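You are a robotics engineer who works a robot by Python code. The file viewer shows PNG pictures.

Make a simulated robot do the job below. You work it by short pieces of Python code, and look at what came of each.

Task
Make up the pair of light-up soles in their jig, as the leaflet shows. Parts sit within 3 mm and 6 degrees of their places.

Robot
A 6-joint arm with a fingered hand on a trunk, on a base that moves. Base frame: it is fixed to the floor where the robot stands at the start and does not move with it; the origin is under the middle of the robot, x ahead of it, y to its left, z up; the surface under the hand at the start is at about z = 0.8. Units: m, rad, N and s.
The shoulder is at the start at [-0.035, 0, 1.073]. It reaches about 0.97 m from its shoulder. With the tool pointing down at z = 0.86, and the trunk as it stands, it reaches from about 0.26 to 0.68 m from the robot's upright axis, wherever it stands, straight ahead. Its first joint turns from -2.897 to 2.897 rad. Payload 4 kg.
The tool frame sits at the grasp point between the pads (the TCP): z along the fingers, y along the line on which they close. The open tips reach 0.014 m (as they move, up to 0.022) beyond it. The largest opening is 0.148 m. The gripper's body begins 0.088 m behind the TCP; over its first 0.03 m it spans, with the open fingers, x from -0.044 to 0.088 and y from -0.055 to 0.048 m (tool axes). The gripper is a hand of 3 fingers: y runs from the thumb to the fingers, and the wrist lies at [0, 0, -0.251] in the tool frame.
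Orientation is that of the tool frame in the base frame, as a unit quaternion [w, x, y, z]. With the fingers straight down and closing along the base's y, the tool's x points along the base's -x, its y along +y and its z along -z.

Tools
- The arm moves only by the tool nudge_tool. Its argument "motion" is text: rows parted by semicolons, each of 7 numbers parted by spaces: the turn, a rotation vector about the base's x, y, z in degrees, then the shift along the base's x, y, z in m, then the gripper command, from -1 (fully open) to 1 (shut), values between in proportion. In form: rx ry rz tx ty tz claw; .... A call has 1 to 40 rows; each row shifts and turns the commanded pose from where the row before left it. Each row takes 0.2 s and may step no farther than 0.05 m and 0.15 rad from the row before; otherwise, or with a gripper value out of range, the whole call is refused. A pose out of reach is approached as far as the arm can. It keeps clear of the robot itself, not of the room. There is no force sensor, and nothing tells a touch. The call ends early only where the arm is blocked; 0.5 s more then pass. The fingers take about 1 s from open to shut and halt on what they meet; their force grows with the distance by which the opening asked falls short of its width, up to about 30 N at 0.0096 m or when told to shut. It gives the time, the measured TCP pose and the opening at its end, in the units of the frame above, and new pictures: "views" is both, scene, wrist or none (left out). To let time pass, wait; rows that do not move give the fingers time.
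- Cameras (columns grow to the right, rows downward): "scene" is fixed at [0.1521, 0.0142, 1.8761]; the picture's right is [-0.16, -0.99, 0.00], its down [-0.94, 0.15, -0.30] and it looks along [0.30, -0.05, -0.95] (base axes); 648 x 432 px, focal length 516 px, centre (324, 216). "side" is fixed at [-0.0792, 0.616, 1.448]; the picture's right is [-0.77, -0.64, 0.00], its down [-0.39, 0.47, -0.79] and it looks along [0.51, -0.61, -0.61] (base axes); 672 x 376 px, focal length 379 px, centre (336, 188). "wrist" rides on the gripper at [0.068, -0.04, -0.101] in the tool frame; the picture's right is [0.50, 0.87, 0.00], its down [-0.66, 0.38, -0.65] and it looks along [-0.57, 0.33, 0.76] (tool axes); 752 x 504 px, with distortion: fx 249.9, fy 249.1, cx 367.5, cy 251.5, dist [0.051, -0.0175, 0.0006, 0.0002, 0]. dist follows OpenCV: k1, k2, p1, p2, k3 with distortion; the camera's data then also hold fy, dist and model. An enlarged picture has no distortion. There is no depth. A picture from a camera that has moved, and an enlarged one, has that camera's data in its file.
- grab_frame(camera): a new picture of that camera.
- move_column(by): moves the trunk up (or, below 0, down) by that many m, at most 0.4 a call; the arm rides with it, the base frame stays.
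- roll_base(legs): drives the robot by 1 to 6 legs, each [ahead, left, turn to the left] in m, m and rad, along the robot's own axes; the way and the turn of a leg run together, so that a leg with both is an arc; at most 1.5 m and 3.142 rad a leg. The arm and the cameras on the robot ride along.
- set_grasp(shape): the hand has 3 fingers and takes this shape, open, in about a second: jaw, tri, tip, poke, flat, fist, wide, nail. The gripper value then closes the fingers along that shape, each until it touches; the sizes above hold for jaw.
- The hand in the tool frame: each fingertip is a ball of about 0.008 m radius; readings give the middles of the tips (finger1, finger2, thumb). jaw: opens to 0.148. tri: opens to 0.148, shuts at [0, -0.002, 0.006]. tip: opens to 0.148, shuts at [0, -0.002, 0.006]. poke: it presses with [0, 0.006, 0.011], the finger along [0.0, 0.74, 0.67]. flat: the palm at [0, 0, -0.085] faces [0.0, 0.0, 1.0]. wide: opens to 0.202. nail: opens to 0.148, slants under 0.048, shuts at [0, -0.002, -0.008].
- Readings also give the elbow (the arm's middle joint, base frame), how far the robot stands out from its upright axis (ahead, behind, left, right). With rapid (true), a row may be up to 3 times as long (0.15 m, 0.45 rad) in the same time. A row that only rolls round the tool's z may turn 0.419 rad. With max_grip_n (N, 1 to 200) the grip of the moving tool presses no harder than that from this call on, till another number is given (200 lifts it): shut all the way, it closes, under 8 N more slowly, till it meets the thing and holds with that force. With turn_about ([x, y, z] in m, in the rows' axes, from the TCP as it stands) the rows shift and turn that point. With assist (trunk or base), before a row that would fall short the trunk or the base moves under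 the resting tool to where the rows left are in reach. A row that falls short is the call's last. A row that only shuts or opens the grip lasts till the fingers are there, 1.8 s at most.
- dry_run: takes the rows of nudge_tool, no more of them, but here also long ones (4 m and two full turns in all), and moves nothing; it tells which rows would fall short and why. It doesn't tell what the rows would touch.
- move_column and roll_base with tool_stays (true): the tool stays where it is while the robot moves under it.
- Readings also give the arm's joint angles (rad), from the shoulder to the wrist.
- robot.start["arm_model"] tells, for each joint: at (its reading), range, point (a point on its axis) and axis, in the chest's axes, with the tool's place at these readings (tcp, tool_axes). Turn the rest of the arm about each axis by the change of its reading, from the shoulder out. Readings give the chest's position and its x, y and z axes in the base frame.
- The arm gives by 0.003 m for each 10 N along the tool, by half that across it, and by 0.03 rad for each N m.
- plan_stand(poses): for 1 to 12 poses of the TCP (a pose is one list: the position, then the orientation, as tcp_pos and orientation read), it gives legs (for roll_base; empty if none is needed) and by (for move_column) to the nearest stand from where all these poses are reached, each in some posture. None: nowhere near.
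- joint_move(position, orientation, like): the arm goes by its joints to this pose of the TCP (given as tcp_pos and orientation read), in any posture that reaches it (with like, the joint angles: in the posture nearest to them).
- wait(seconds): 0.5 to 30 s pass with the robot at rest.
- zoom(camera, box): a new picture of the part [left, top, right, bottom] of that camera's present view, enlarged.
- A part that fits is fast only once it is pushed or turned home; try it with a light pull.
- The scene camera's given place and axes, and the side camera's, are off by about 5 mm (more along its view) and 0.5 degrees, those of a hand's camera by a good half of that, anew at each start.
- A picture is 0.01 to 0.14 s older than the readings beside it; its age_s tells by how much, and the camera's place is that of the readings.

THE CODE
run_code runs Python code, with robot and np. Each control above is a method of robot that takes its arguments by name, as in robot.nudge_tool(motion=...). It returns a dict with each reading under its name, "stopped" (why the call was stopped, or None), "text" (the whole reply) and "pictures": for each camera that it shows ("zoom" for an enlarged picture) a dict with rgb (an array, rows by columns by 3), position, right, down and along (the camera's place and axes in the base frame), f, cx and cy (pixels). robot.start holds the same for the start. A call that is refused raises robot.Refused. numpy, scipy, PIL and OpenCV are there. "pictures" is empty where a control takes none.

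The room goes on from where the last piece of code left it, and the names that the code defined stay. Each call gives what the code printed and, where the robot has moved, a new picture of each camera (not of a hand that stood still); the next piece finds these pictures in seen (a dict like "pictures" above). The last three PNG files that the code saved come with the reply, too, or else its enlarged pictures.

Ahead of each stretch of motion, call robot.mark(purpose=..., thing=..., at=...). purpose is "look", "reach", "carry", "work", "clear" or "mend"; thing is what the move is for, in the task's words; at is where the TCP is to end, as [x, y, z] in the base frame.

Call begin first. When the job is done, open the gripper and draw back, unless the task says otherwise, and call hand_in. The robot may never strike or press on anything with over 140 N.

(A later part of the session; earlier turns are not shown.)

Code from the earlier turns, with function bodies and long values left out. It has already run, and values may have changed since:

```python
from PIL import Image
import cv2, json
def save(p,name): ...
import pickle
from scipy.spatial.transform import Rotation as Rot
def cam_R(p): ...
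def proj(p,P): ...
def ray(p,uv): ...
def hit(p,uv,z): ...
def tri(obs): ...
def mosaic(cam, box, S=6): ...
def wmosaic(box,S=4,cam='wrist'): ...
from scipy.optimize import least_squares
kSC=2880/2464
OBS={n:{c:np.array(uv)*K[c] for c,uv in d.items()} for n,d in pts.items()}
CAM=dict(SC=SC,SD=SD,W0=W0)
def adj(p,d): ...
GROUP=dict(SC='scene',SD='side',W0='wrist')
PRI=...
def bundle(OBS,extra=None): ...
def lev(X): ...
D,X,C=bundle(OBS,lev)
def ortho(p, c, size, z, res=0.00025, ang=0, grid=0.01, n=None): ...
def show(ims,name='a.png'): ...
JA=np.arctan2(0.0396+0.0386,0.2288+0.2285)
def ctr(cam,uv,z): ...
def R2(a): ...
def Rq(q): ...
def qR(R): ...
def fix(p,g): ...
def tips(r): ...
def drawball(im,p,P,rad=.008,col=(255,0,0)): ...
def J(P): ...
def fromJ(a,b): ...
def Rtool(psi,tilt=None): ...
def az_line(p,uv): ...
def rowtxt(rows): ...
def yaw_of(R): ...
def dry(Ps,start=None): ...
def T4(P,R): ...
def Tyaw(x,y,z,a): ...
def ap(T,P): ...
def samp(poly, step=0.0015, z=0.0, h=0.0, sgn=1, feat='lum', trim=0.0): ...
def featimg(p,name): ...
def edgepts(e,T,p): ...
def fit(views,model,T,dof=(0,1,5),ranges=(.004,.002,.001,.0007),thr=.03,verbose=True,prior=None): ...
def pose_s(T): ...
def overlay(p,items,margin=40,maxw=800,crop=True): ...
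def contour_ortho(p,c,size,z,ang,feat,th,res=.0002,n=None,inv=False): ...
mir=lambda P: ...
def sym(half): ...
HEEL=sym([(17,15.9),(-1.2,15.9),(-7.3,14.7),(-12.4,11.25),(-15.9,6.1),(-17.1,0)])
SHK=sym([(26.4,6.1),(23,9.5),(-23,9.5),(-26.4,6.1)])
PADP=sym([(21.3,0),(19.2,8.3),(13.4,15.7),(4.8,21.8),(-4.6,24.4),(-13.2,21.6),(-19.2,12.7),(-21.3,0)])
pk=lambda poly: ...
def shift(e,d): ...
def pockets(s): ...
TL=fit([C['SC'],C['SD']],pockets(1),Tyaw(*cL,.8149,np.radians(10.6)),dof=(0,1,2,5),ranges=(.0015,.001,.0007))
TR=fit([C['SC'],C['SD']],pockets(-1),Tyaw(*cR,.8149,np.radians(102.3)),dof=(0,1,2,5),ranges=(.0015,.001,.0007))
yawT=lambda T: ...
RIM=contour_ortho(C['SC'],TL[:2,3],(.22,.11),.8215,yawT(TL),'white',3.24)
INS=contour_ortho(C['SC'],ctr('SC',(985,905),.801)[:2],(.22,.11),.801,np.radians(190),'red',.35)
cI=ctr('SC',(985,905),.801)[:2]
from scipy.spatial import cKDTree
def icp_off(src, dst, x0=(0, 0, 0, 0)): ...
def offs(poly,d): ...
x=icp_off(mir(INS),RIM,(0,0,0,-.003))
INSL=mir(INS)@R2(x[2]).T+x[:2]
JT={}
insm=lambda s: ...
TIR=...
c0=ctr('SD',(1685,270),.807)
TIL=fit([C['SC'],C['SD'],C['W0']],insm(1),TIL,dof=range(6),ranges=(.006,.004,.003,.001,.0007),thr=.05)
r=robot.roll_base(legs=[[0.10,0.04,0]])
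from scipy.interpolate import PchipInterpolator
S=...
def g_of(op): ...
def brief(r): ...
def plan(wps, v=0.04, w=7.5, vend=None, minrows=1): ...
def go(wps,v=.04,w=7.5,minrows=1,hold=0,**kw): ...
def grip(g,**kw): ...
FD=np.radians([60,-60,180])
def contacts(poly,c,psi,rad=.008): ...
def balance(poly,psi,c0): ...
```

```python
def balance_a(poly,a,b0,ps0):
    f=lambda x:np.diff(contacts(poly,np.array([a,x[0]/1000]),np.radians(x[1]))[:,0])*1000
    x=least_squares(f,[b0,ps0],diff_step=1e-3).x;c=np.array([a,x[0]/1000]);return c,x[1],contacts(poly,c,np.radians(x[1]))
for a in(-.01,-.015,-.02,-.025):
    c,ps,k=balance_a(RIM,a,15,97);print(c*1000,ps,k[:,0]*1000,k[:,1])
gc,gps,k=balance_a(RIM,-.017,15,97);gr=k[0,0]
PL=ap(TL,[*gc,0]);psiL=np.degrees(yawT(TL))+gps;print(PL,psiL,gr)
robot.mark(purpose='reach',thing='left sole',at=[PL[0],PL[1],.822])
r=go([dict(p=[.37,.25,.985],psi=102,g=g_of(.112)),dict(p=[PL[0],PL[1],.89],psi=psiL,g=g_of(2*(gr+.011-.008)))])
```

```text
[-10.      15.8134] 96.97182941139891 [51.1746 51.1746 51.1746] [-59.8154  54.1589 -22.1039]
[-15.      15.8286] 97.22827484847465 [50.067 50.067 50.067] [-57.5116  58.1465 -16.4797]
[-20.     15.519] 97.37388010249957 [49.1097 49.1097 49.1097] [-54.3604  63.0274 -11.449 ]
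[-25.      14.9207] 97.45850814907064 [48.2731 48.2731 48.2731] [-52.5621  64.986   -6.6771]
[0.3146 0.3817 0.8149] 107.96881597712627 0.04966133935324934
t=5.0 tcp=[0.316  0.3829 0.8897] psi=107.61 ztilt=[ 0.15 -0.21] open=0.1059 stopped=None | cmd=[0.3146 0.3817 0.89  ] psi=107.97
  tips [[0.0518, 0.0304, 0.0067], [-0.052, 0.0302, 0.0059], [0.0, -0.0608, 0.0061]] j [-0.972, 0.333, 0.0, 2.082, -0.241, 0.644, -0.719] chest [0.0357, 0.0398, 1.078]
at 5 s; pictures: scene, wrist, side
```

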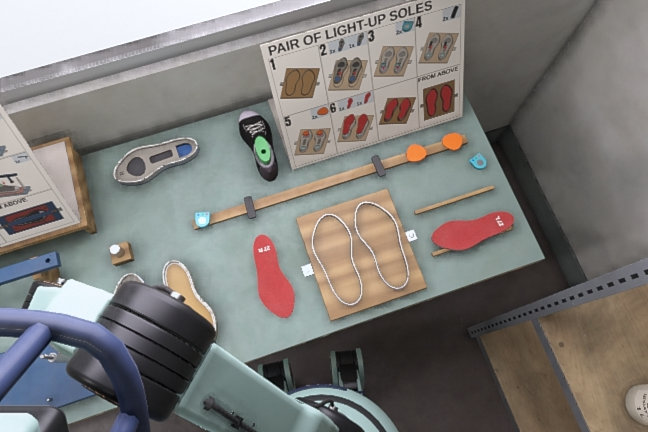

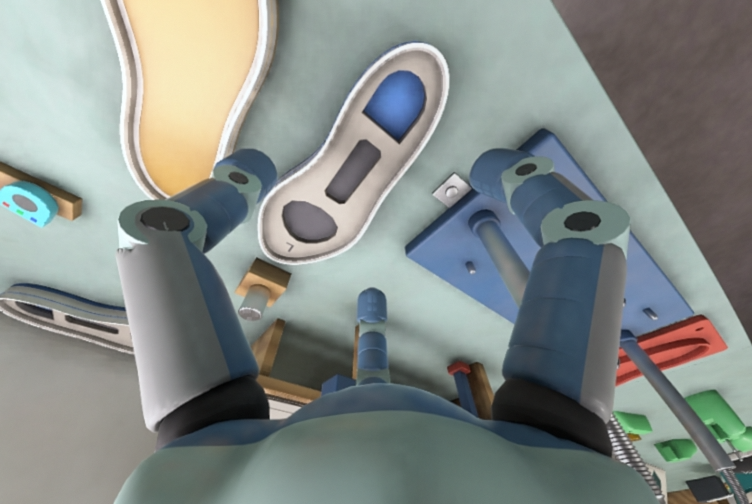

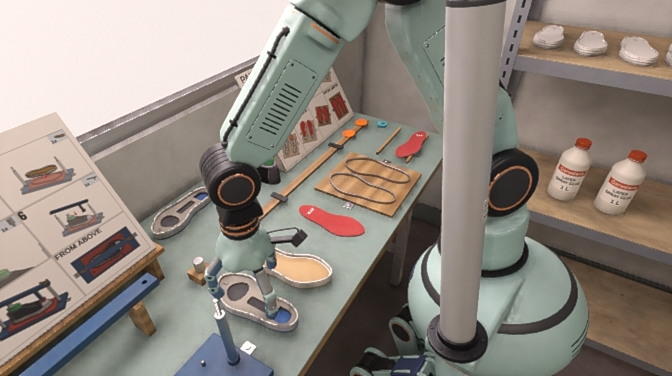

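```python
def zoomat(cam,P,rad=None,S_=None,pts=None):
    # enlarged picture round 3D point(s)
    base=robot.grab_frame(camera=cam)['pictures'][cam];H,W=base['rgb'].shape[:2]
    b=fix(base,cam)
    if pts is None: pts=np.array(P)+rad*np.array([[1,0,0],[-1,0,0],[0,1,0],[0,-1,0],[.7,.7,0],[-.7,.7,0],[.7,-.7,0],[-.7,-.7,0]])
    uv=proj(b,pts);lo=np.maximum(uv.min(0)-4,0);hi=np.minimum(uv.max(0)+4,[W,H]);c=(lo+hi)/2
    s=min(6,W/(hi-lo)[0],H/(hi-lo)[1]);hw=np.array([W,H])/s/2;c=np.clip(c,hw,[W,H]-hw)
    z=robot.zoom(camera=cam,box=[int(round(v)) for v in np.r_[c-hw,c+hw]])['pictures']['zoom']
    return fix(z,cam)
def mpts(model,T): return np.vstack([ap(T,e['P']) for e in model])
def solem(s):
    rim=RIM if s>0 else mir(RIM)
    return pockets(s)
w=zoomat('wrist',None,pts=ap(TL,np.c_[RIM,np.zeros(len(RIM))]))
T1=fit([w],pockets(1),TL,dof=(0,1,2,5));T2=fit([w],pockets(1),TL,dof=range(6));print(pose_s(TL))
SC1=fix(mosaic('scene',[290,130,530,330]),'scene');SD1=fix(mosaic('side',[290,105,450,230]),'side')
for nm in 'LR':
    T=fit([SC1,C['W0']],JT[nm+'m'],JT[nm],dof=(0,1,2,5),ranges=(.002,.001,.0007));print(J(T[:3,3]));JT[nm]=T
TIL=fit([SC1,SD1,C['W0']],insm(1),TIL,dof=range(6),ranges=(.002,.001,.0007),thr=.05)
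show([overlay(w,[(pockets(1),TL,(255,0,0)),(pockets(1),T1,(0,255,0))]),zoomat('side',S['p'],.07)['rgb']],'a.png')
```

```text
fit n=263 med|r|=0.08mm inl=1.00 p=[0.334  0.3736 0.8129] yaw=10.60 tilt=(0.0,0.0)
fit n=263 med|r|=0.07mm inl=1.00 p=[0.334  0.3735 0.8133] yaw=10.68 tilt=(0.4,0.3)
p=[0.3342 0.3693 0.8149] yaw=10.68 tilt=(0.0,0.0)
fit n=848 med|r|=0.20mm inl=0.85 p=[ 0.3954 -0.0563  0.8167] yaw=9.74 tilt=(0.0,0.0)
[-0.0008  0.0513]
fit n=848 med|r|=0.16mm inl=0.88 p=[ 0.4129 -0.1582  0.8161] yaw=9.60 tilt=(0.0,0.0)
[-0.0006 -0.052 ]
fit n=590 med|r|=0.09mm inl=1.00 p=[ 0.4151 -0.3597  0.8097] yaw=100.06 tilt=(10.2,1.7)
at 5 s; pictures: a.png
```

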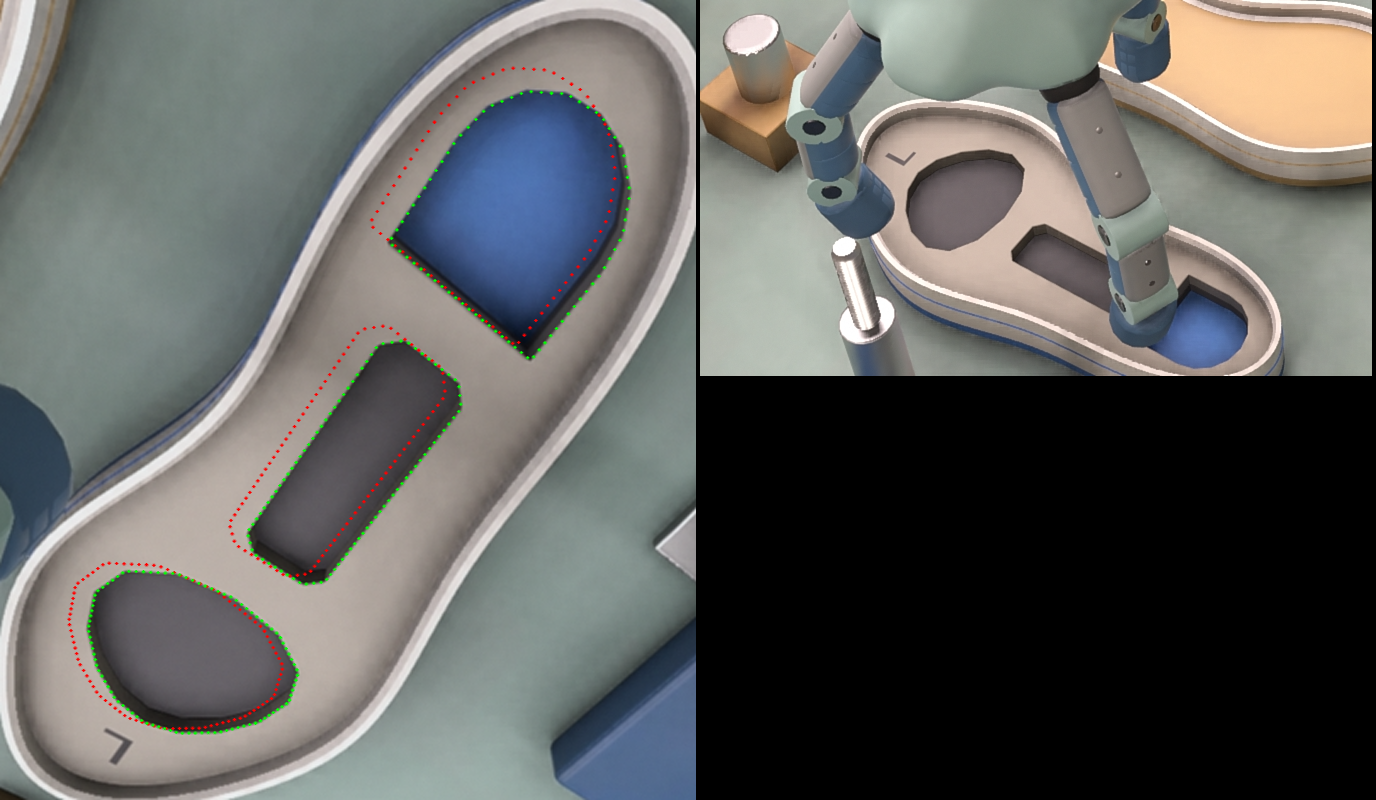

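```python
WV=[]  # wrist views kept for calibration
WV.append(dict(p=w,r=S['last'],T=T2,obj='L0'))
def tipview(cam,r=None,rad=.07,z=None):
    r=r or S['last'];z=z or zoomat(cam,np.array(r['tcp_pos']),rad);im=z['rgb'].copy()
    for P in tips(r): drawball(im,z,P)
    return im
ims=[]
for P in tips(S['last']):
    for cam in('side','wrist'):
        z=zoomat(cam,P,.012);im=z['rgb'].copy();drawball(im,z,P);u=proj(z,P).astype(int);h=60 if cam=='side' else 200
        im=np.pad(im,((h,h),(h,h),(0,0)))[u[1]:u[1]+2*h,u[0]:u[0]+2*h];ims.append(cv2.resize(im,(500,500),interpolation=cv2.INTER_CUBIC))
Image.fromarray(np.vstack([np.hstack(ims[0::2]),np.hstack(ims[1::2])])).save('a.png')
```

```text
at 5 s; pictures: a.png
```

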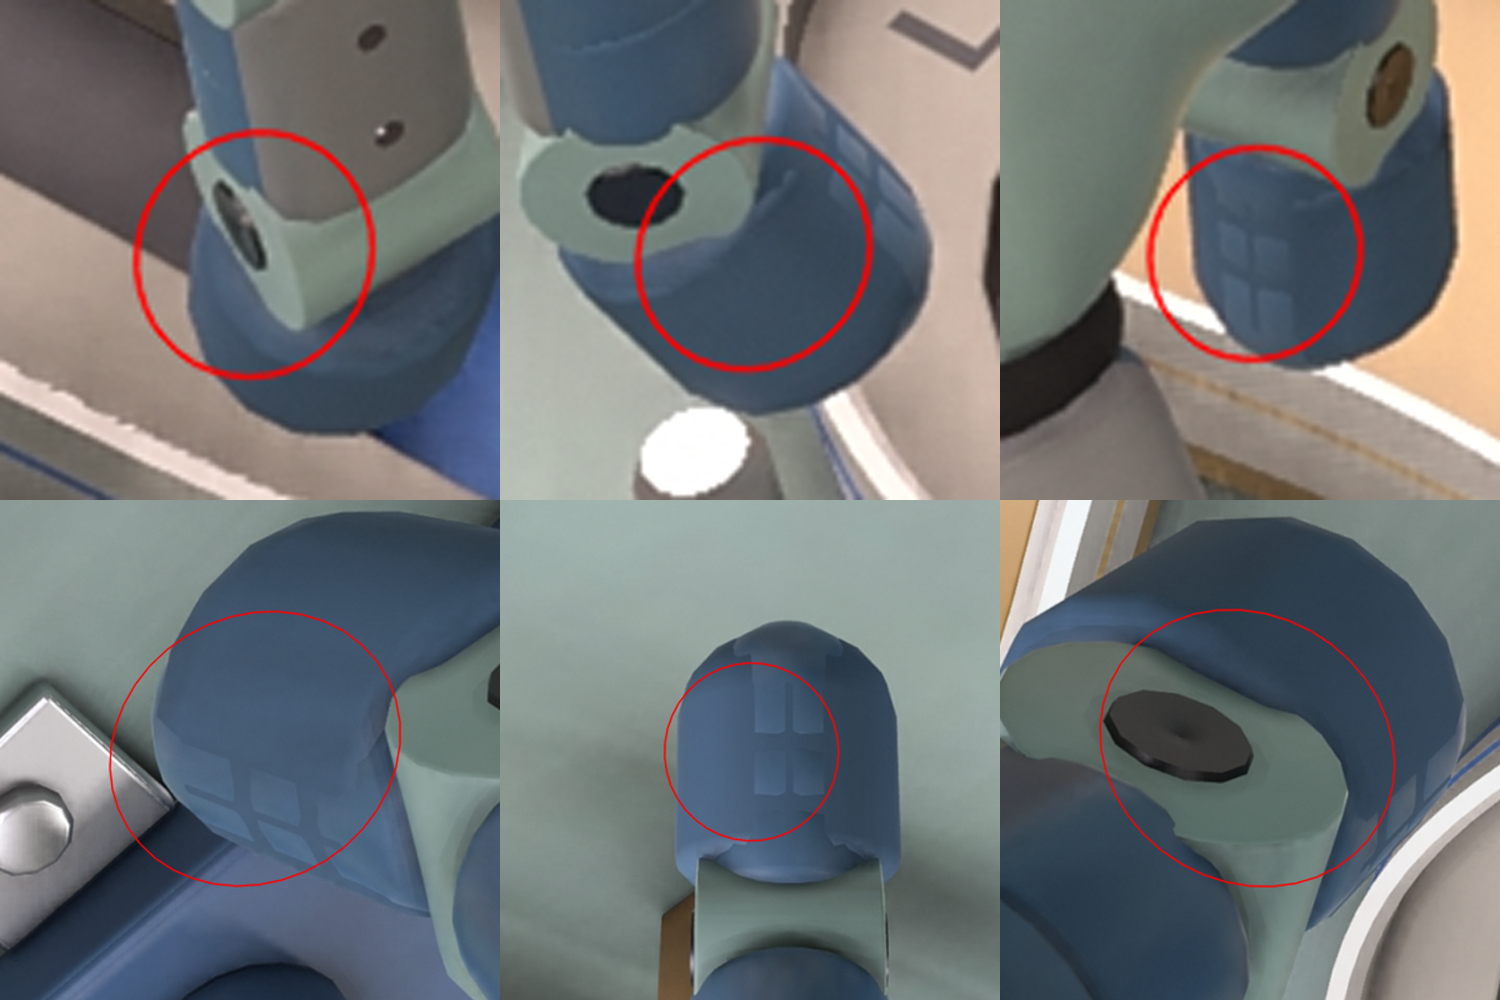

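```python
W1=wmosaic([0,30,660,360],S=3);save(W1,'W1.png');R1=S['last']
SD2=mosaic('side',[190,215,310,335]);save(SD2,'SD2.png')
```

```text
at 5 s; pictures: W1.png, SD2.png
```

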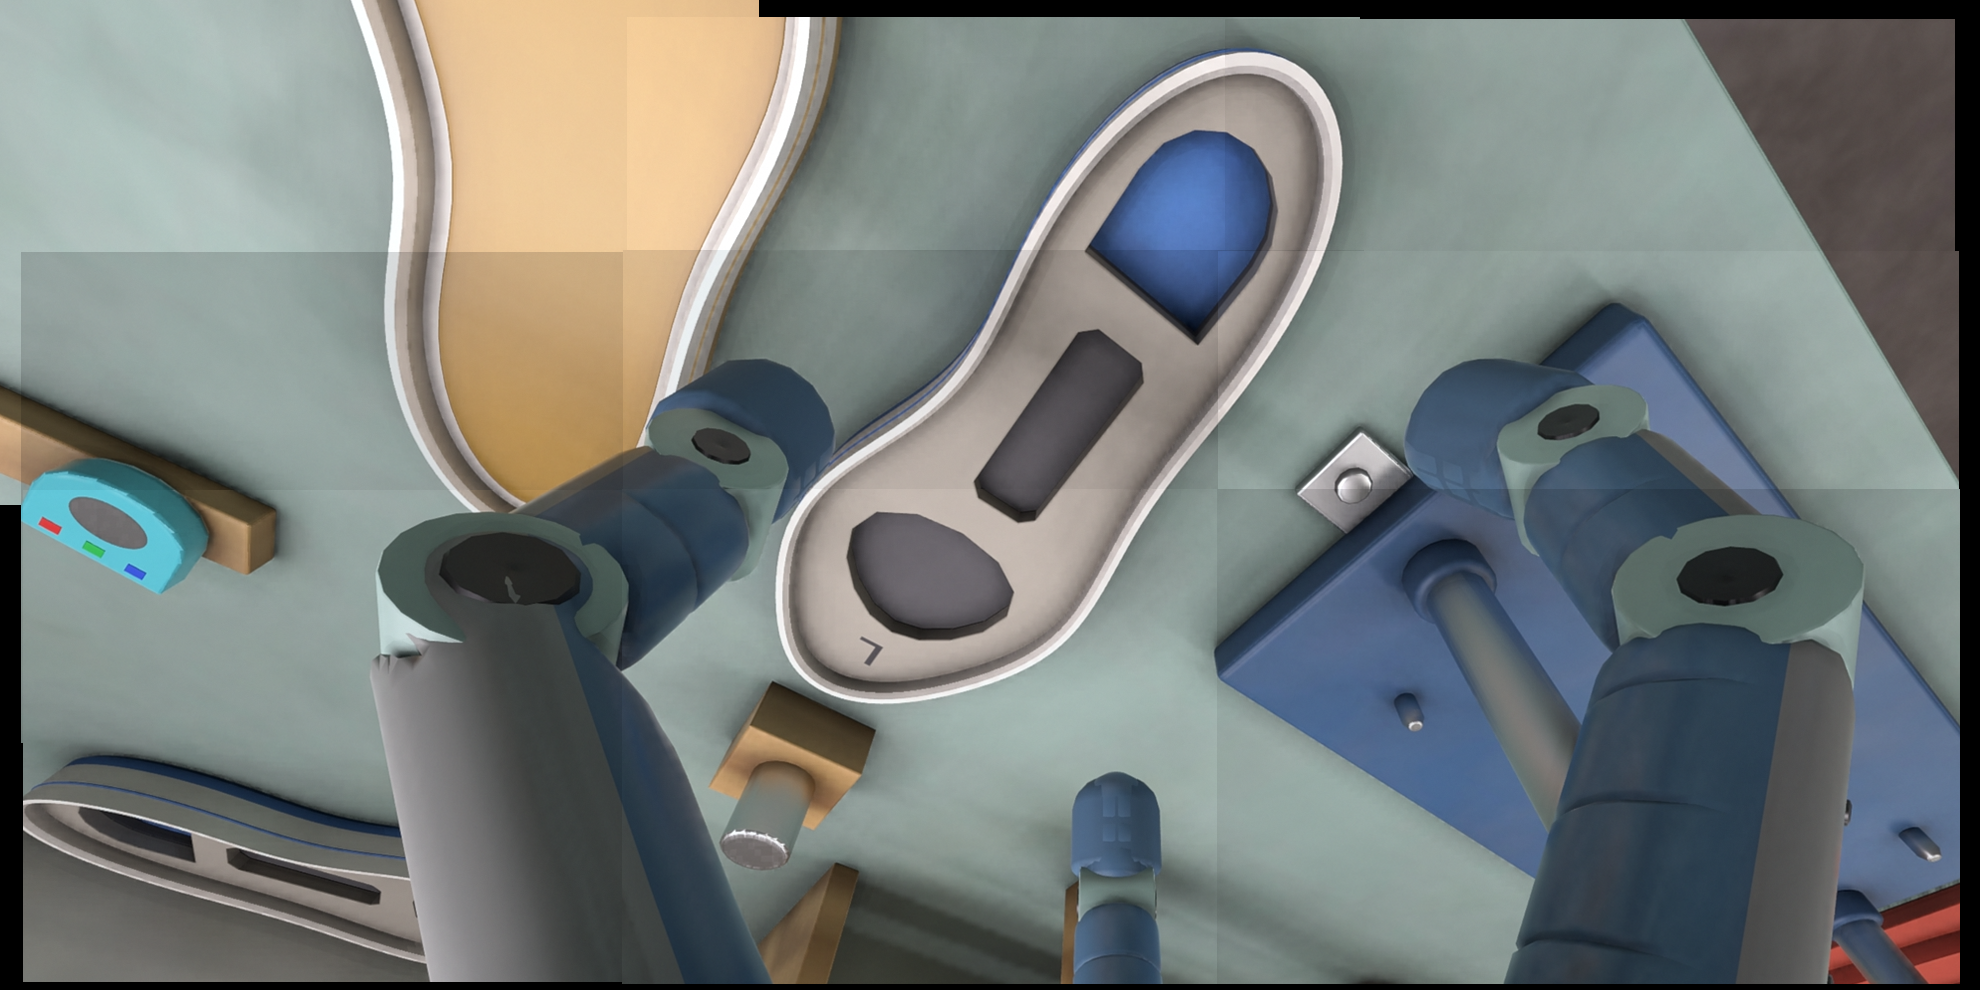

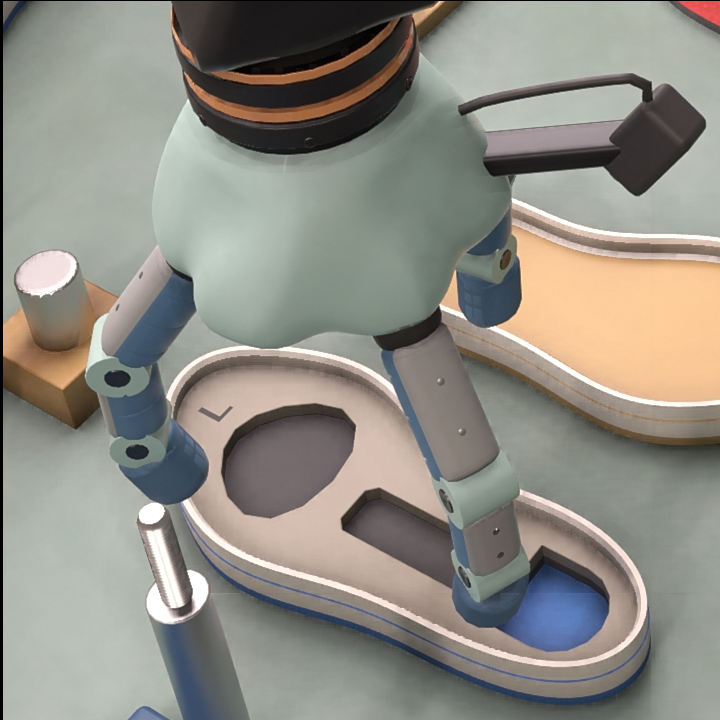

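View /workdir/runs/start0/W1.png

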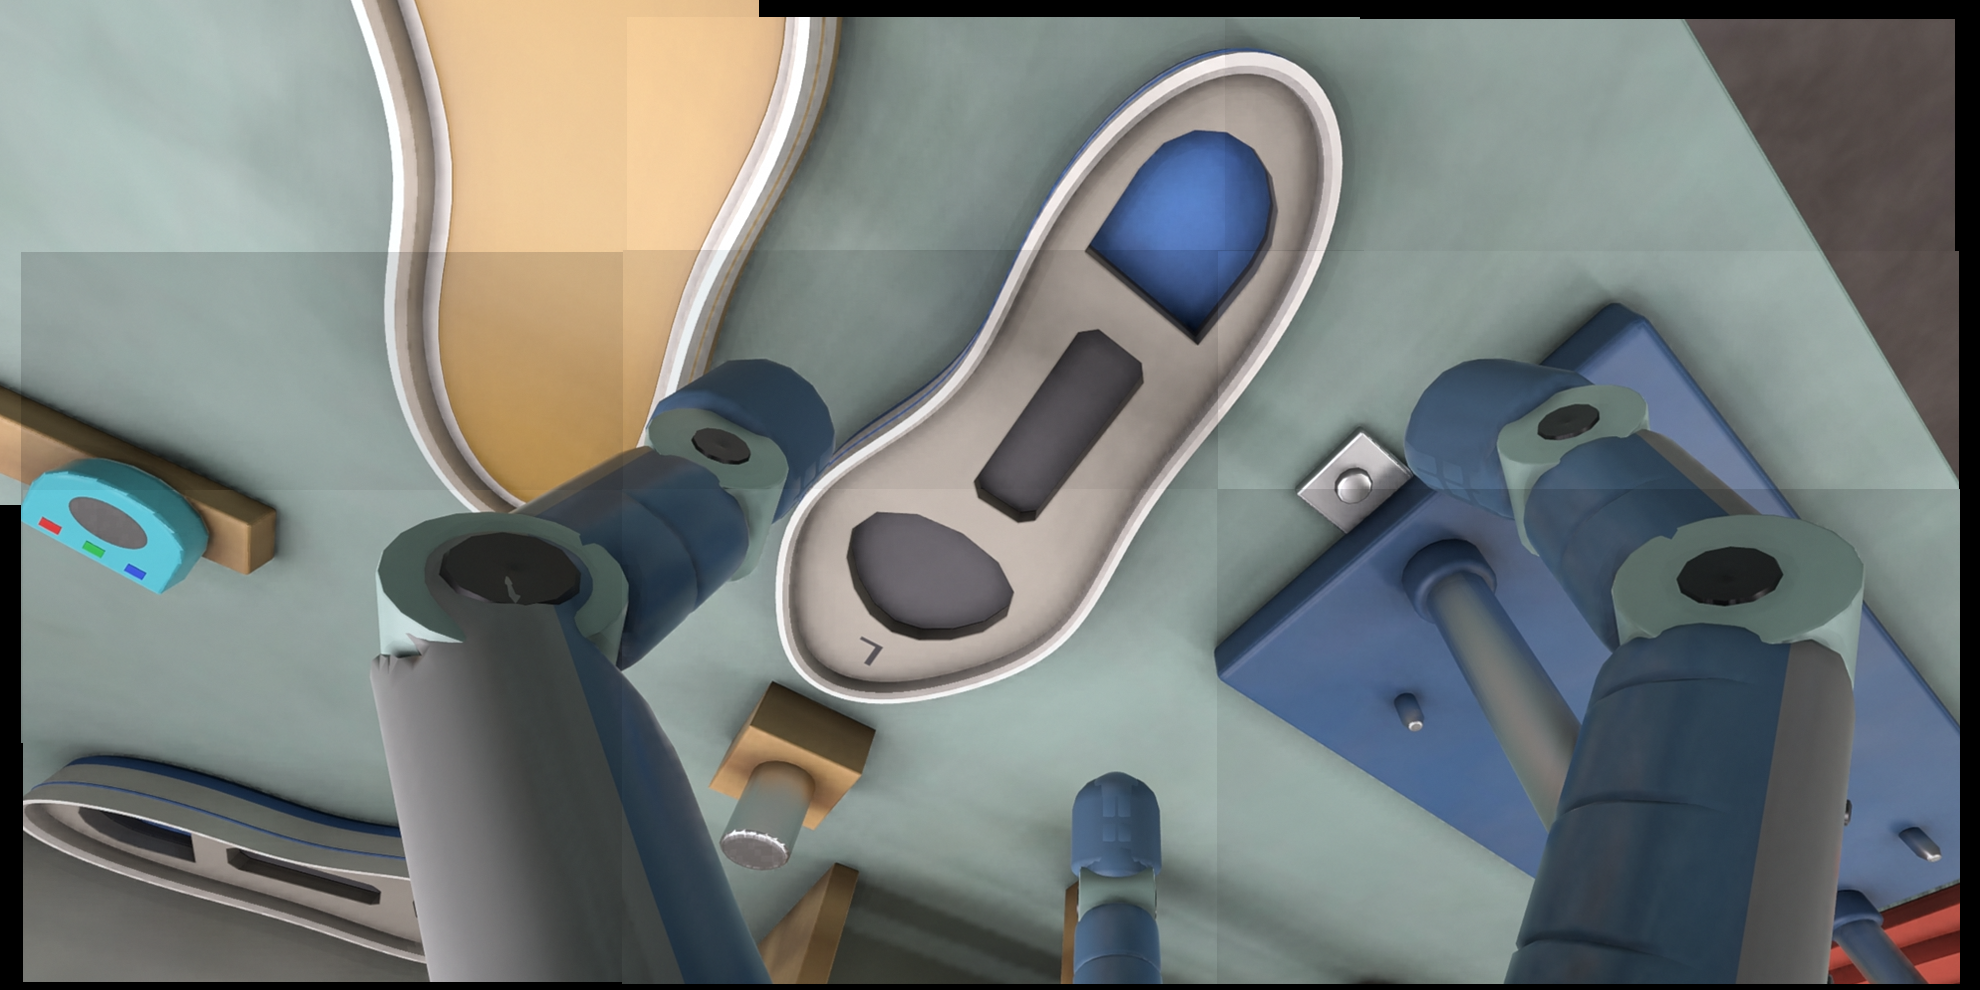

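```python
CAM['W1']=W1;GROUP['W1']='wrist';CAM['SD2']=SD2;GROUP['SD2']='side'
for n,uv in dict(Lp1=(1198,344.5),Lp2=(1085.5,251),scrB=(1354,487),m1r=(50,525.5),m1g=(93.5,549),m1b=(135,572),Rp1=(195.5,861.5)).items(): OBS[n]['W1']=np.array(uv,float)
OBS['cyl']=dict(SD=np.array([407,962.]),SC=np.array([178,766.])*kSC,W1=np.array([755,850.]))
TCP={'W0':robot.start,'W1':R1}
# hand features: (view, tcp key, finger, cap, side, uv)
HF=[('W1','W1',0,2,1,(1730,576)),('W1','W1',0,3,1,(1568,422)),('SD2','W1',0,2,-1,(447,497)),('SD2','W1',0,3,-1,(465,576)),
    ('SD2','W1',1,2,1,(117,379)),('SD2','W1',1,3,1,(137,452)),('W1','W1',2,3,-1,(721,446)),('SD2','W1',2,3,-1,(505,260))]
CT=np.array([.0685,-.04,-.1015]);CR=np.array([[.5,.866,0],[-.655,.378,-.654],[-.5668,.3272,.756]])
for k in TCP:
    Rt=Rq(TCP[k]['orientation']);print((CAM[k]['position']-TCP[k]['tcp_pos'])@Rt,(cam_R(CAM[k])@Rt).ravel())
def bundle2(OBS):
    names=list(OBS);G=list(PRI);WK=[c for c in CAM if GROUP[c]=='wrist']
    X0=np.array([tri([(CAM[c],uv) for c,uv in OBS[n].items()])[0] for n in names])
    h0=np.array([.075,-.035,.009, .066,-.01,.008, .066,-.01,.008])
    sn=np.r_[[.0005]*3,[np.radians(.08)]*3]
    def un(x):
        D={g:x[6*i:6*i+6] for i,g in enumerate(G)};o=18;E={c:x[o+6*i:o+6*i+6] for i,c in enumerate(WK)};o+=6*len(WK)
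        h=x[o:o+9];o+=9;return D,E,h,x[o:].reshape(-1,3)
    def f(x,pr=False):
        D,E,h,X=un(x);Cn={c:(adj(CAM[c],E[c]) if c in E else CAM[c]) for c in CAM};C={c:adj(Cn[c],D[GROUP[c]]) for c in CAM}
        r=[D[g]/PRI[g] for g in G]+[E[c]/sn for c in E]
        for i,n in enumerate(names):
            for c,uv in OBS[n].items(): r.append((proj(C[c],X[i])-uv)/1.5)
        r.append(lev(dict(zip(names,X))))
        def toW(k,Pt):  # tool point to world, through the (noise-corrected) nominal camera
            return Cn[k]['position']+((Pt-CT)@cam_R(dict(right=CR[0],down=CR[1],along=CR[2])).T)@cam_R(Cn[k])
        for c,k,fi,cap,sd_,uv in HF:
            q=h[6:9] if fi==2 else (h[0:3] if cap==2 else h[3:6]);a=[np.radians(30),np.radians(150),np.radians(270)][fi]
            u=np.array([np.cos(a),np.sin(a),0]);t=np.array([np.sin(a),-np.cos(a),0])*sd_
            e=(proj(C[c],toW(k,u*q[0]+t*q[2]+[0,0,q[1]]))-uv)/(3 if c[0]=='W' else 1.5);r.append(e)
            if pr:print(c,fi,cap,e)
        r.append([(proj(C['W1'],toW('W1',np.array([-.052,.030,.006])))[0]-1116.5)/1.5,
                  ((proj(C['W1'],toW('W1',np.array([.052,.030,.006])))[0]+proj(C['W1'],toW('W1',np.array([0,-.060,.006])))[0])/2-1120.5)/3,(h[5]-h[8])/.0003])
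        if pr:print(r[-1])
        return np.concatenate(r)
    s=least_squares(f,np.r_[np.zeros(18+6*len(WK)),h0,X0.ravel()],loss='soft_l1',x_scale=0.001);f(s.x,True)
    D,E,h,X=un(s.x);print('h',h*1000,'cost',s.cost);print({c:np.r_[E[c][:3]*1000,np.degrees(E[c][3:])] for c in E})
    C={c:adj(adj(CAM[c],E[c]) if c in E else CAM[c],D[GROUP[c]]) for c in CAM}
    return D,dict(zip(names,X)),C
D2,X2,C2=bundle2(OBS)
for g in D2: print(g,D2[g][:3]*1000,np.degrees(D2[g][3:]))
for n in X2: print(n,X2[n],np.round((X2[n]-X.get(n,X2[n]))*1000,1),{c:np.round(proj(C2[c],X2[n])-uv,1).tolist() for c,uv in OBS[n].items()})
```

```text
[ 0.0686 -0.0412 -0.1022] [ 0.4994  0.8664  0.001  -0.6547  0.3781 -0.6546 -0.5675  0.3262  0.756 ]
[ 0.0687 -0.0396 -0.1006] [ 0.4998  0.8661 -0.0021 -0.6554  0.3766 -0.6546 -0.5662  0.3286  0.7559]
W1 0 2 [-0.0532  0.1716]
W1 0 3 [-0.053  -0.1797]
SD2 0 2 [-0.3222  1.4729]
SD2 0 3 [0.0441 0.0618]
SD2 1 2 [ 0.1428 -0.8843]
SD2 1 3 [ 0.0704 -0.2851]
W1 2 3 [ 0.1339 -0.1163]
SD2 2 3 [-0.0481 -0.185 ]
[np.float64(-0.4595155560339966), np.float64(0.5910722938569961), np.float64(0.03787364203663643)]
h [ 67.37   -44.3605   8.9407  68.5939 -10.0661   8.254   63.5929 -11.3517   8.2426] cost 13.687433119783513
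{'W0': array([ 0.0822, -0.128 ,  0.011 ,  0.0265,  0.0141,  0.0181]), 'W1': array([-0.0932,  0.0298, -0.0534, -0.0048,  0.0043, -0.0472])}
scene [-0.5165 -5.2175 -7.0809] [ 0.3831  0.1753 -0.0384]
side [-3.0819  1.2144 -4.4285] [0.089  0.0307 0.0117]
wrist [-2.1777 -0.681   0.1578] [ 0.0861 -0.1691 -0.0069]
scrL [0.3878 0.0096 0.8008] [ 2.8 -0.7 -4.1] {'SC': [0.2, 0.1], 'SD': [0.7, -0.9], 'W0': [0.7, 1.3]}
scrR [ 0.427  -0.2274  0.8008] [ 2.9 -3.2 -4. ] {'SD': [-0.3, 0.5], 'W0': [-0.2, -0.1]}
jFL [0.5054 0.0171 0.804 ] [ 4.  -0.8 -4. ] {'SC': [-1.6, 1.4], 'SD': [-0.3, -1.7], 'W0': [-2.3, -0.6]}
jNL [ 0.2742 -0.0225  0.8039] [ 1.6 -0.8 -4. ] {'SC': [0.1, -0.5], 'SD': [-1.0, -1.4], 'W0': [0.9, -0.9]}
jNR [ 0.3101 -0.234   0.8041] [ 1.7 -3.1 -4. ] {'SD': [-0.2, 0.6], 'W0': [-0.2, -0.0]}
jFR [ 0.541  -0.1953  0.8041] [ 4.1 -3.  -4. ] {'SD': [-1.4, 0.2], 'W0': [-0.2, -1.0]}
m1b [0.5445 0.2256 0.8147] [ 4.6  1.2 -3.9] {'SC': [-0.1, -0.5], 'SD': [0.6, 0.1], 'W0': [0.2, 0.1], 'W1': [0.1, 0.0]}
m1g [0.5433 0.2166 0.8147] [ 4.6  1.1 -4.1] {'SC': [0.2, -0.2], 'SD': [0.3, 0.2], 'W0': [0.2, -0.3], 'W1': [-0.0, 0.4]}
m1r [0.5422 0.2076 0.8147] [ 4.6  1.  -4. ] {'SC': [0.1, -0.2], 'SD': [0.2, -0.0], 'W0': [0.3, -0.5], 'W1': [0.0, 0.3]}
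m2b [ 0.5792 -0.4025  0.8044] [ 4.  -5.  -3.7] {'SC': [0.2, 0.1], 'SD': [0.3, 0.5], 'W0': [-0.1, 0.4]}
m2g [ 0.5838 -0.4109  0.8038] [ 4.  -5.1 -3.7] {'SC': [0.2, -0.1], 'SD': [0.5, 0.2], 'W0': [0.2, 0.3]}
m2r [ 0.588  -0.419   0.8036] [ 4.1 -5.2 -3.7] {'SC': [0.3, -0.1], 'SD': [0.4, -0.1], 'W0': [0.3, 0.2]}
tNR [ 0.3337 -0.504   0.7914] [ 1.5 -5.7 -3.9] {'SC': [-0.1, -0.1], 'SD': [0.2, 0.0]}
scrB [0.2794 0.4411 0.801 ] [ 2.2  3.8 -4.1] {'SC': [-0.3, 0.7], 'SD': [0.5, 0.6], 'W0': [-0.6, 0.2], 'W1': [-0.8, 0.2]}
lfL [0.6223 0.0075 0.8013] [ 5.1 -1.1 -3.9] {'SC': [0.7, 0.6], 'SD': [-0.4, 0.9], 'W0': [-0.3, 2.5]}
lfR [ 0.6931 -0.4063  0.8013] [ 5.2 -5.3 -3.8] {'SC': [-0.5, -0.7], 'SD': [0.8, -0.7], 'W0': [0.2, -0.8]}
Rp1 [0.7192 0.2638 0.8102] [ 6.6  1.3 -4.1] {'SC': [0.6, 0.4], 'SD': [-0.8, -0.1], 'W1': [-0.0, 0.1]}
Rp2 [0.6883 0.2571 0.8113] [ 6.2  1.3 -4. ] {'SC': [-0.0, -0.1], 'SD': [0.1, 0.2]}
Lp1 [0.2864 0.3789 0.8111] [ 2.3  3.2 -3.9] {'SC': [-0.5, 0.0], 'SD': [0.1, -0.0], 'W1': [-0.2, -0.2]}
Lp2 [0.2923 0.3477 0.8103] [ 2.7  2.8 -4.3] {'SC': [0.2, -1.0], 'SD': [-0.5, -0.3], 'W1': [0.8, -0.5]}
cyl [0.4851 0.3968 0.8458] [0. 0. 0.] {'SD': [0.1, 0.7], 'SC': [-0.1, 0.1], 'W1': [-0.6, 0.3]}
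at 5 s; pictures: none, as the robot has not moved
```

```python
Xold=X;D,X,C=D2,X2,C2
kS=np.linalg.norm(X['m2g']-X['scrB'])/np.linalg.norm(Xold['m2g']-Xold['scrB']);print(kS)
def remap(T): T=T.copy();T[:3,3]=X['scrL']+(T[:3,3]-Xold['scrL'])*kS;return T
for m,c in((SC1,'SC'),(SD1,'SD')):
    for k in('position','right','down','along'): m[k]=C[c][k]
HEEL,SHK,PADP,RIM,INSL=[a*kS for a in(HEEL,SHK,PADP,RIM,INSL)]
PK=dict(m=lambda s:np.array([-.065,0])*kS,s=lambda s:np.array([-.0107,.0018*s])*kS,p=lambda s:np.array([.04875,-.0021*s])*kS)
def pockets(s): return [shift(pk(HEEL)[0],PK['m'](s)),shift(pk(SHK)[0],PK['s'](s)),shift(pk(PADP)[0],PK['p'](s))]
JC=np.mean([X[k][:2] for k in('jFL','jNL','jNR','jFR')],0)
fine=(.0015,.001,.0007)
TL=fit([C['SC'],C['SD'],C['W1']],pockets(1),remap(TL),dof=(0,1,2,5),ranges=fine)
TR=fit([C['SC'],C['SD']],pockets(-1),remap(TR),dof=(0,1,2,5),ranges=fine)
for nm,s in(('L',1),('R',-1)):
    rim=RIM if s>0 else mir(RIM)
    JT[nm+'m']=[samp(offs(rim,.0042),sgn=1,feat='white',step=.003),samp(offs(rim,.0022),sgn=-1,feat='white',step=.003)]
    JT[nm]=fit([SC1,C['W0']],JT[nm+'m'],remap(JT[nm]),dof=(0,1,2,5),ranges=fine)
TIR=fit([C['SC'],C['SD'],C['W0']],insm(-1),remap(TIR),dof=(0,1,2,5),ranges=fine,thr=.05)
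TIL=fit([SC1,SD1,C['W0']],insm(1),remap(TIL),dof=range(6),ranges=fine,thr=.05)
# hand-eye
CRn=cam_R(dict(right=CR[0],down=CR[1],along=CR[2]))
HE=adj(dict(position=CT,right=CRn[0],down=CRn[1],along=CRn[2]),D['wrist']);HER=cam_R(HE)
def tool_est(pic,r):
    Rc=cam_R(pic).T@CRn;pc=pic['position']-Rc@CT
    Rr=Rq(r['orientation']);R=Rot.from_matrix([Rc,Rr]).mean().as_matrix()
    return T4((pc+np.array(r['tcp_pos']))/2,R)
def wpose(p,Tt):
    q=dict(p);q['position']=ap(Tt,HE['position']);q['right'],q['down'],q['along']=HER@Tt[:3,:3].T;q['Tt']=Tt;return q
def fix(p,g): return wpose(p,tool_est(p,S['last'])) if g=='wrist' else adj(p,D[g])
w=zoomat('wrist',None,pts=ap(TL,np.c_[RIM,np.zeros(len(RIM))]));print(w['Tt'][:3,3])
T1=fit([w],pockets(1),TL,dof=(0,1,2,5))
# sole rim height and thickness
for zr in(.005,.006,.0065,.007,.0075):
    T=fit([w],[samp(RIM,z=zr,sgn=0,feat='white',step=.003)],T1,dof=(2,),ranges=fine,verbose=False);print(zr,T[2,3]-T1[2,3]+zr)
```

```text
1.0100250984508974
fit n=789 med|r|=0.07mm inl=1.00 p=[0.3371 0.3723 0.8108] yaw=10.58 tilt=(0.0,0.0)
fit n=526 med|r|=0.13mm inl=0.99 p=[0.6934 0.308  0.811 ] yaw=102.39 tilt=(0.0,0.0)
fit n=848 med|r|=0.18mm inl=0.90 p=[ 0.3982 -0.0577  0.8129] yaw=9.65 tilt=(0.0,0.0)
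fit n=848 med|r|=0.15mm inl=0.93 p=[ 0.4157 -0.1606  0.8124] yaw=9.51 tilt=(0.0,0.0)
fit n=606 med|r|=0.09mm inl=1.00 p=[0.3896 0.0872 0.7998] yaw=-172.83 tilt=(0.0,0.0)
fit n=590 med|r|=0.07mm inl=1.00 p=[ 0.4176 -0.3642  0.8059] yaw=99.98 tilt=(10.2,1.7)
[0.3158 0.3831 0.8893]
fit n=263 med|r|=0.08mm inl=1.00 p=[0.3372 0.3721 0.8113] yaw=10.54 tilt=(0.0,0.0)
0.005 0.007528513313587388
0.006 0.007525583657894236
0.0065 0.007525663107747432
0.007 0.007525410487038469
0.0075 0.007525458106329701
at 5 s; pictures: 186_zoom.png
```

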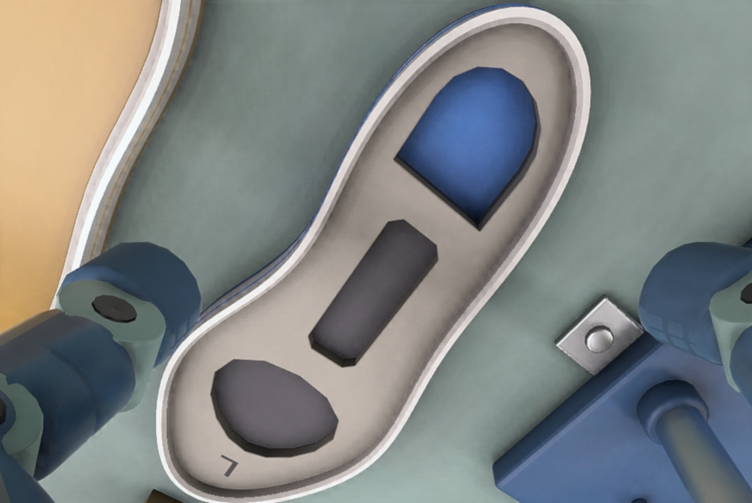

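```python
ZT=.795
def psiT(Tt): return np.degrees(yaw_of(Tt[:3,:3]))
def wrap(a): return (a+180)%360-180
def to_cmd(P,psi,Tt):
    # command that takes the measured tool pose Tt to P, psi
    return dict(p=S['p']+np.array(P)-Tt[:3,3],psi=S['psi']+wrap(psi-psiT(Tt)))
gc,gps,k=balance_a(RIM,-.017,15,97);gr=k[0,0]
P=ap(T1,[*gc,0]);P[2]=.8205;q=to_cmd(P,np.degrees(yawT(T1))+gps,w['Tt']);print(P,q)
robot.mark(purpose='reach',thing='left sole',at=list(P))
r=go([dict(p=q['p']+[0,0,.035],psi=q['psi']),q],v=.02)
r=grip(1,max_grip_n=12)
w=zoomat('wrist',None,pts=ap(TL,np.c_[RIM,np.zeros(len(RIM))]))
T2=fit([w],pockets(1),T1,dof=range(6))
show([overlay(w,[(pockets(1),T2,(0,255,0))],crop=False),tipview('side')],'a.png')
```

```text
[0.3176 0.3846 0.8205] {'p': array([0.3164, 0.3831, 0.8212]), 'psi': np.float64(108.19546047113198)}
t=6.4 tcp=[0.3163 0.3842 0.8205] psi=108.19 ztilt=[ 0.04 -0.23] open=0.1059 stopped=None | cmd=[0.3164 0.3831 0.8212] psi=108.20
  tips [[0.053, 0.0311, 0.006], [-0.052, 0.0302, 0.0059], [0.0, -0.0608, 0.0061]] j [-0.946, 0.485, 0.0, 2.093, -0.305, 0.483, -0.674] chest [0.0357, 0.0397, 1.078]
t=7.3 tcp=[0.3162 0.3843 0.8208] psi=108.19 ztilt=[ 0.15 -0.21] open=0.0998 stopped=None | cmd=[0.3164 0.3831 0.8212] psi=108.20
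  tips [[0.0524, 0.0312, 0.0054], [-0.0441, 0.0273, 0.0055], [0.0004, -0.0593, 0.0064]] j [-0.948, 0.483, 0.0, 2.094, -0.307, 0.483, -0.672] chest [0.0357, 0.0397, 1.078]
fit n=69 med|r|=0.20mm inl=0.74 p=[0.3361 0.3668 0.8227] yaw=14.86 tilt=(3.6,10.1)
at 9 s; pictures: scene, wrist, side, a.png
```

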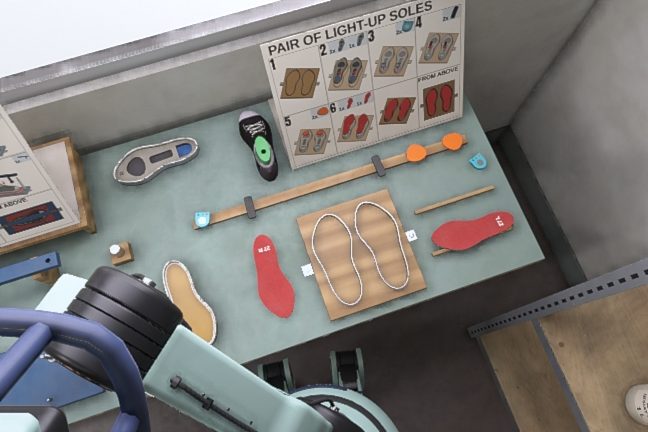

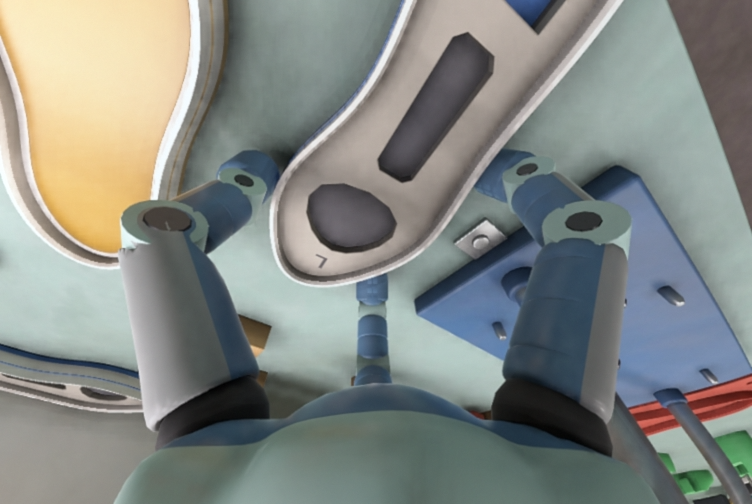

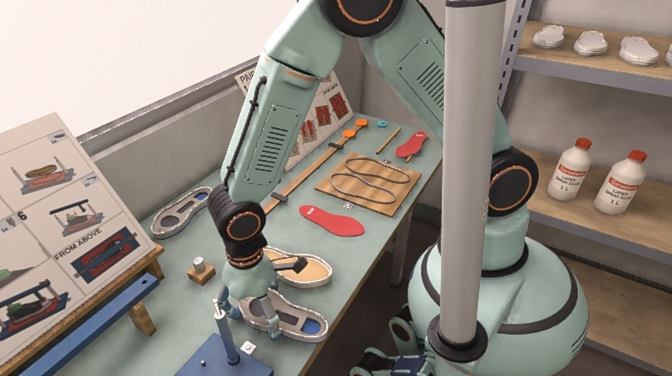

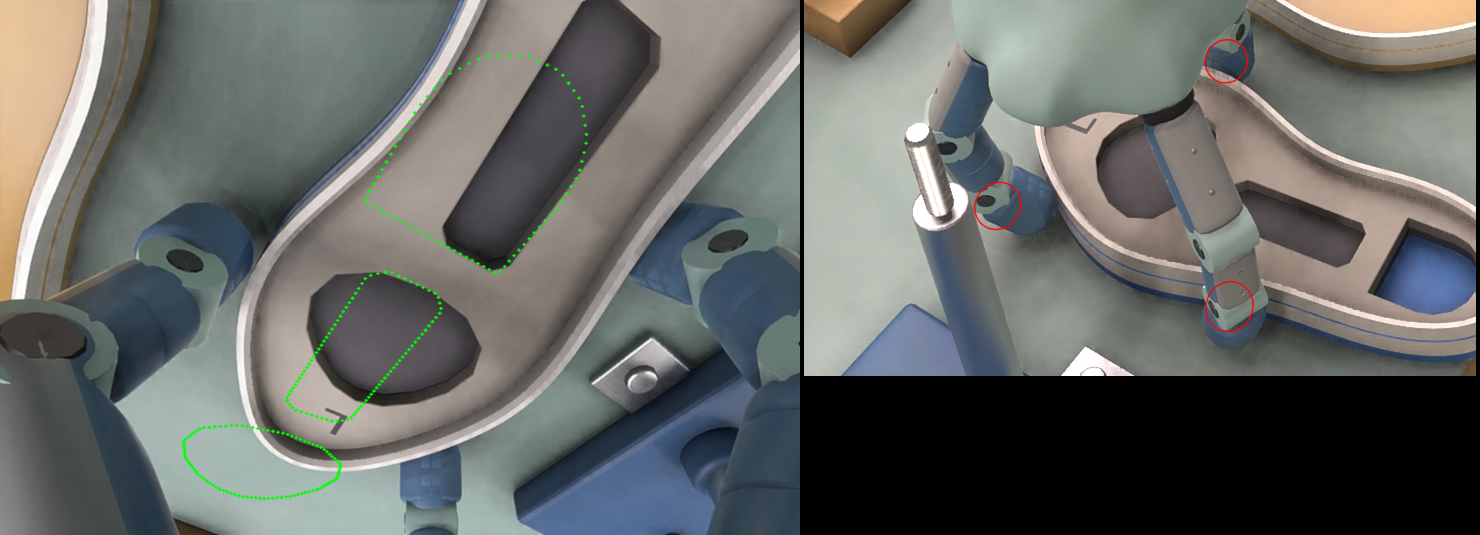

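```python
def rawfull(cam): return fix(robot.grab_frame(camera=cam)['pictures'][cam],cam)
wf=rawfull('wrist');sf=rawfull('side')
Pp,e=tri([(wf,np.array([351,214.])),(sf,np.array([262,305.]))]);print(Pp,e)
zs=zoomat('side',[.29,.37,.82],.12)
Ph=hit(sf,np.array([310,327.]),Pp[2]);print(Ph)
print(robot.dry_run(motion='0 0 0 0 0 0 1')['text'])
save(zs,'a.png')
w=fix(robot.zoom(camera='wrist',box=[200,0,640,300])['pictures']['zoom'],'wrist');save(w,'b.png')
```

```text
[0.3195 0.3698 0.8116] [array([-1.46,  2.31]), array([0.54, 0.48])]
[0.2159 0.3442 0.8116]
every row is in reach
fingertips at the last pose, as now bent (base frame): [[0.258, 0.397, 0.815], [0.342, 0.413, 0.815], [0.335, 0.328, 0.815]]
at 9 s; pictures: scene, wrist, side, a.png, b.png
```

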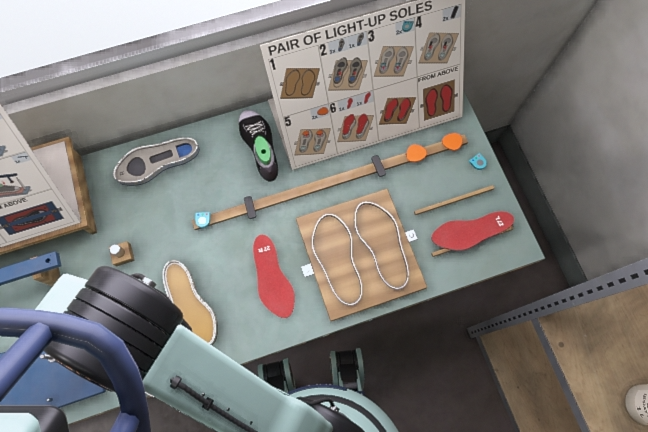

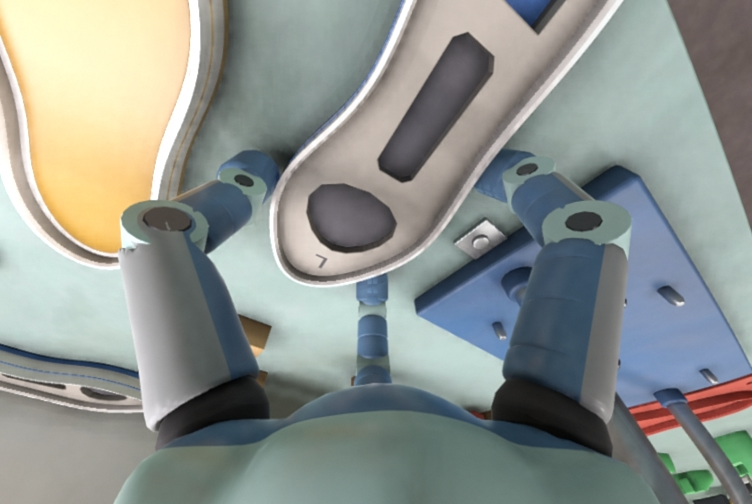

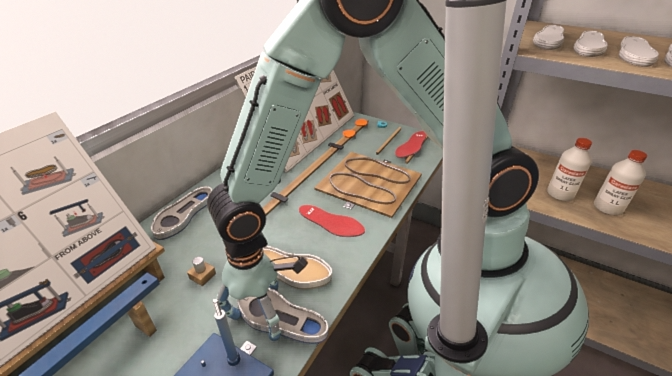

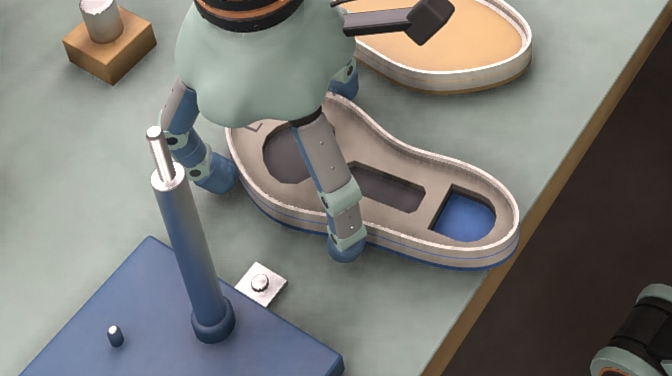

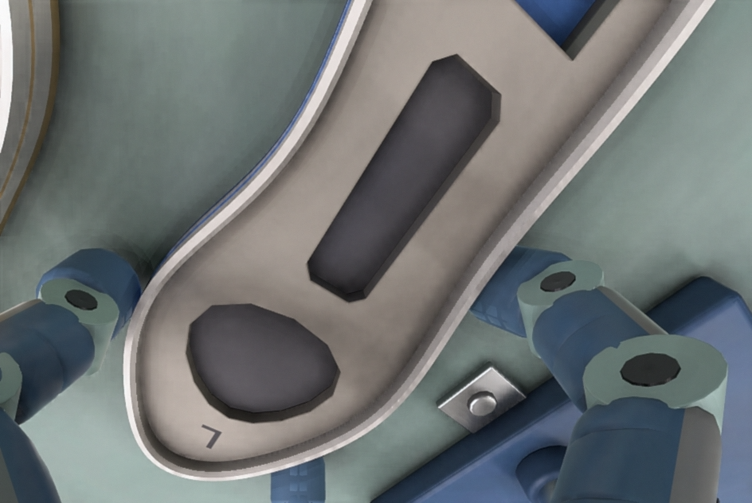

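```python
a0=np.arctan2(*(Pp-Ph)[1::-1]);T0=Tyaw(*(Pp[:2]-R2(a0)@PK['p'](1)),.811,a0)
T2=fit([w,zs],pockets(1),T0,dof=(0,1,5),ranges=(.008,.005,.003,.001))
T2=fit([w,zs],pockets(1),T2,dof=range(6),ranges=fine)
tp=np.array([[0.258,0.397,0.815],[0.342,0.413,0.815],[0.335,0.328,0.815]])
tl=ap(np.linalg.inv(T2),tp);print(tl*1000)
e=samp(RIM,step=.0003);print('dist to rim',cKDTree(e['P'][:,:2]).query(tl[:,:2])[0]*1000)
ims=[]
for P in tp:
    for cam in('side','wrist'):
        z=zoomat(cam,P,.012);im=z['rgb'].copy();drawball(im,z,P);u=proj(z,P).astype(int);h=80 if cam=='side' else 250
        im=np.pad(im,((h,h),(h,h),(0,0)))[u[1]:u[1]+2*h,u[0]:u[0]+2*h];ims.append(cv2.resize(im,(500,500),interpolation=cv2.INTER_CUBIC))
Image.fromarray(np.vstack([np.hstack(ims[0::2]),np.hstack(ims[1::2])])).save('a.png')
print(S['last']['text'])
```

```text
fit n=428 med|r|=0.21mm inl=0.70 p=[0.2758 0.3609 0.811 ] yaw=17.36 tilt=(0.0,0.0)
fit n=406 med|r|=0.13mm inl=0.82 p=[0.2763 0.361  0.8111] yaw=17.13 tilt=(0.8,-0.5)
[[ -6.9755  39.8022   3.3359]
 [ 78.006   30.3594   4.3211]
 [ 46.2799 -48.8056   4.9237]]
dist to rim [7.4654 7.1237 7.7425]
time: 7.3
tcp_pos: [0.3162, 0.3843, 0.8208]
orientation: [0.001, -0.158, 0.987, -0.002]
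opening: 0.0998
shape: jaw
fingertips: [[0.0524, 0.0312, 0.0054], [-0.0441, 0.0273, 0.0055], [0.0004, -0.0593, 0.0064]]
joint angles: [-0.948, 0.483, 0.0, 2.094, -0.307, 0.483, -0.672]
elbow: [0.237, 0.2078, 1.3631]
joints allow a turn about the tool's z of: [3.665, -2.269]
trunk travel left (down, up): [-0.225, 0.092]
robot x, y, heading: [0.1001, 0.0396, 0.0]
stands out: [0.277, 0.302, 0.41, 0.26]
chest position: [0.0357, 0.0397, 1.078]
chest axes: [[0.9857, 0.0, -0.1686], [0.0, 1.0, 0.0], [0.1686, 0.0, 0.9857]]
at 9 s; pictures: a.png
```

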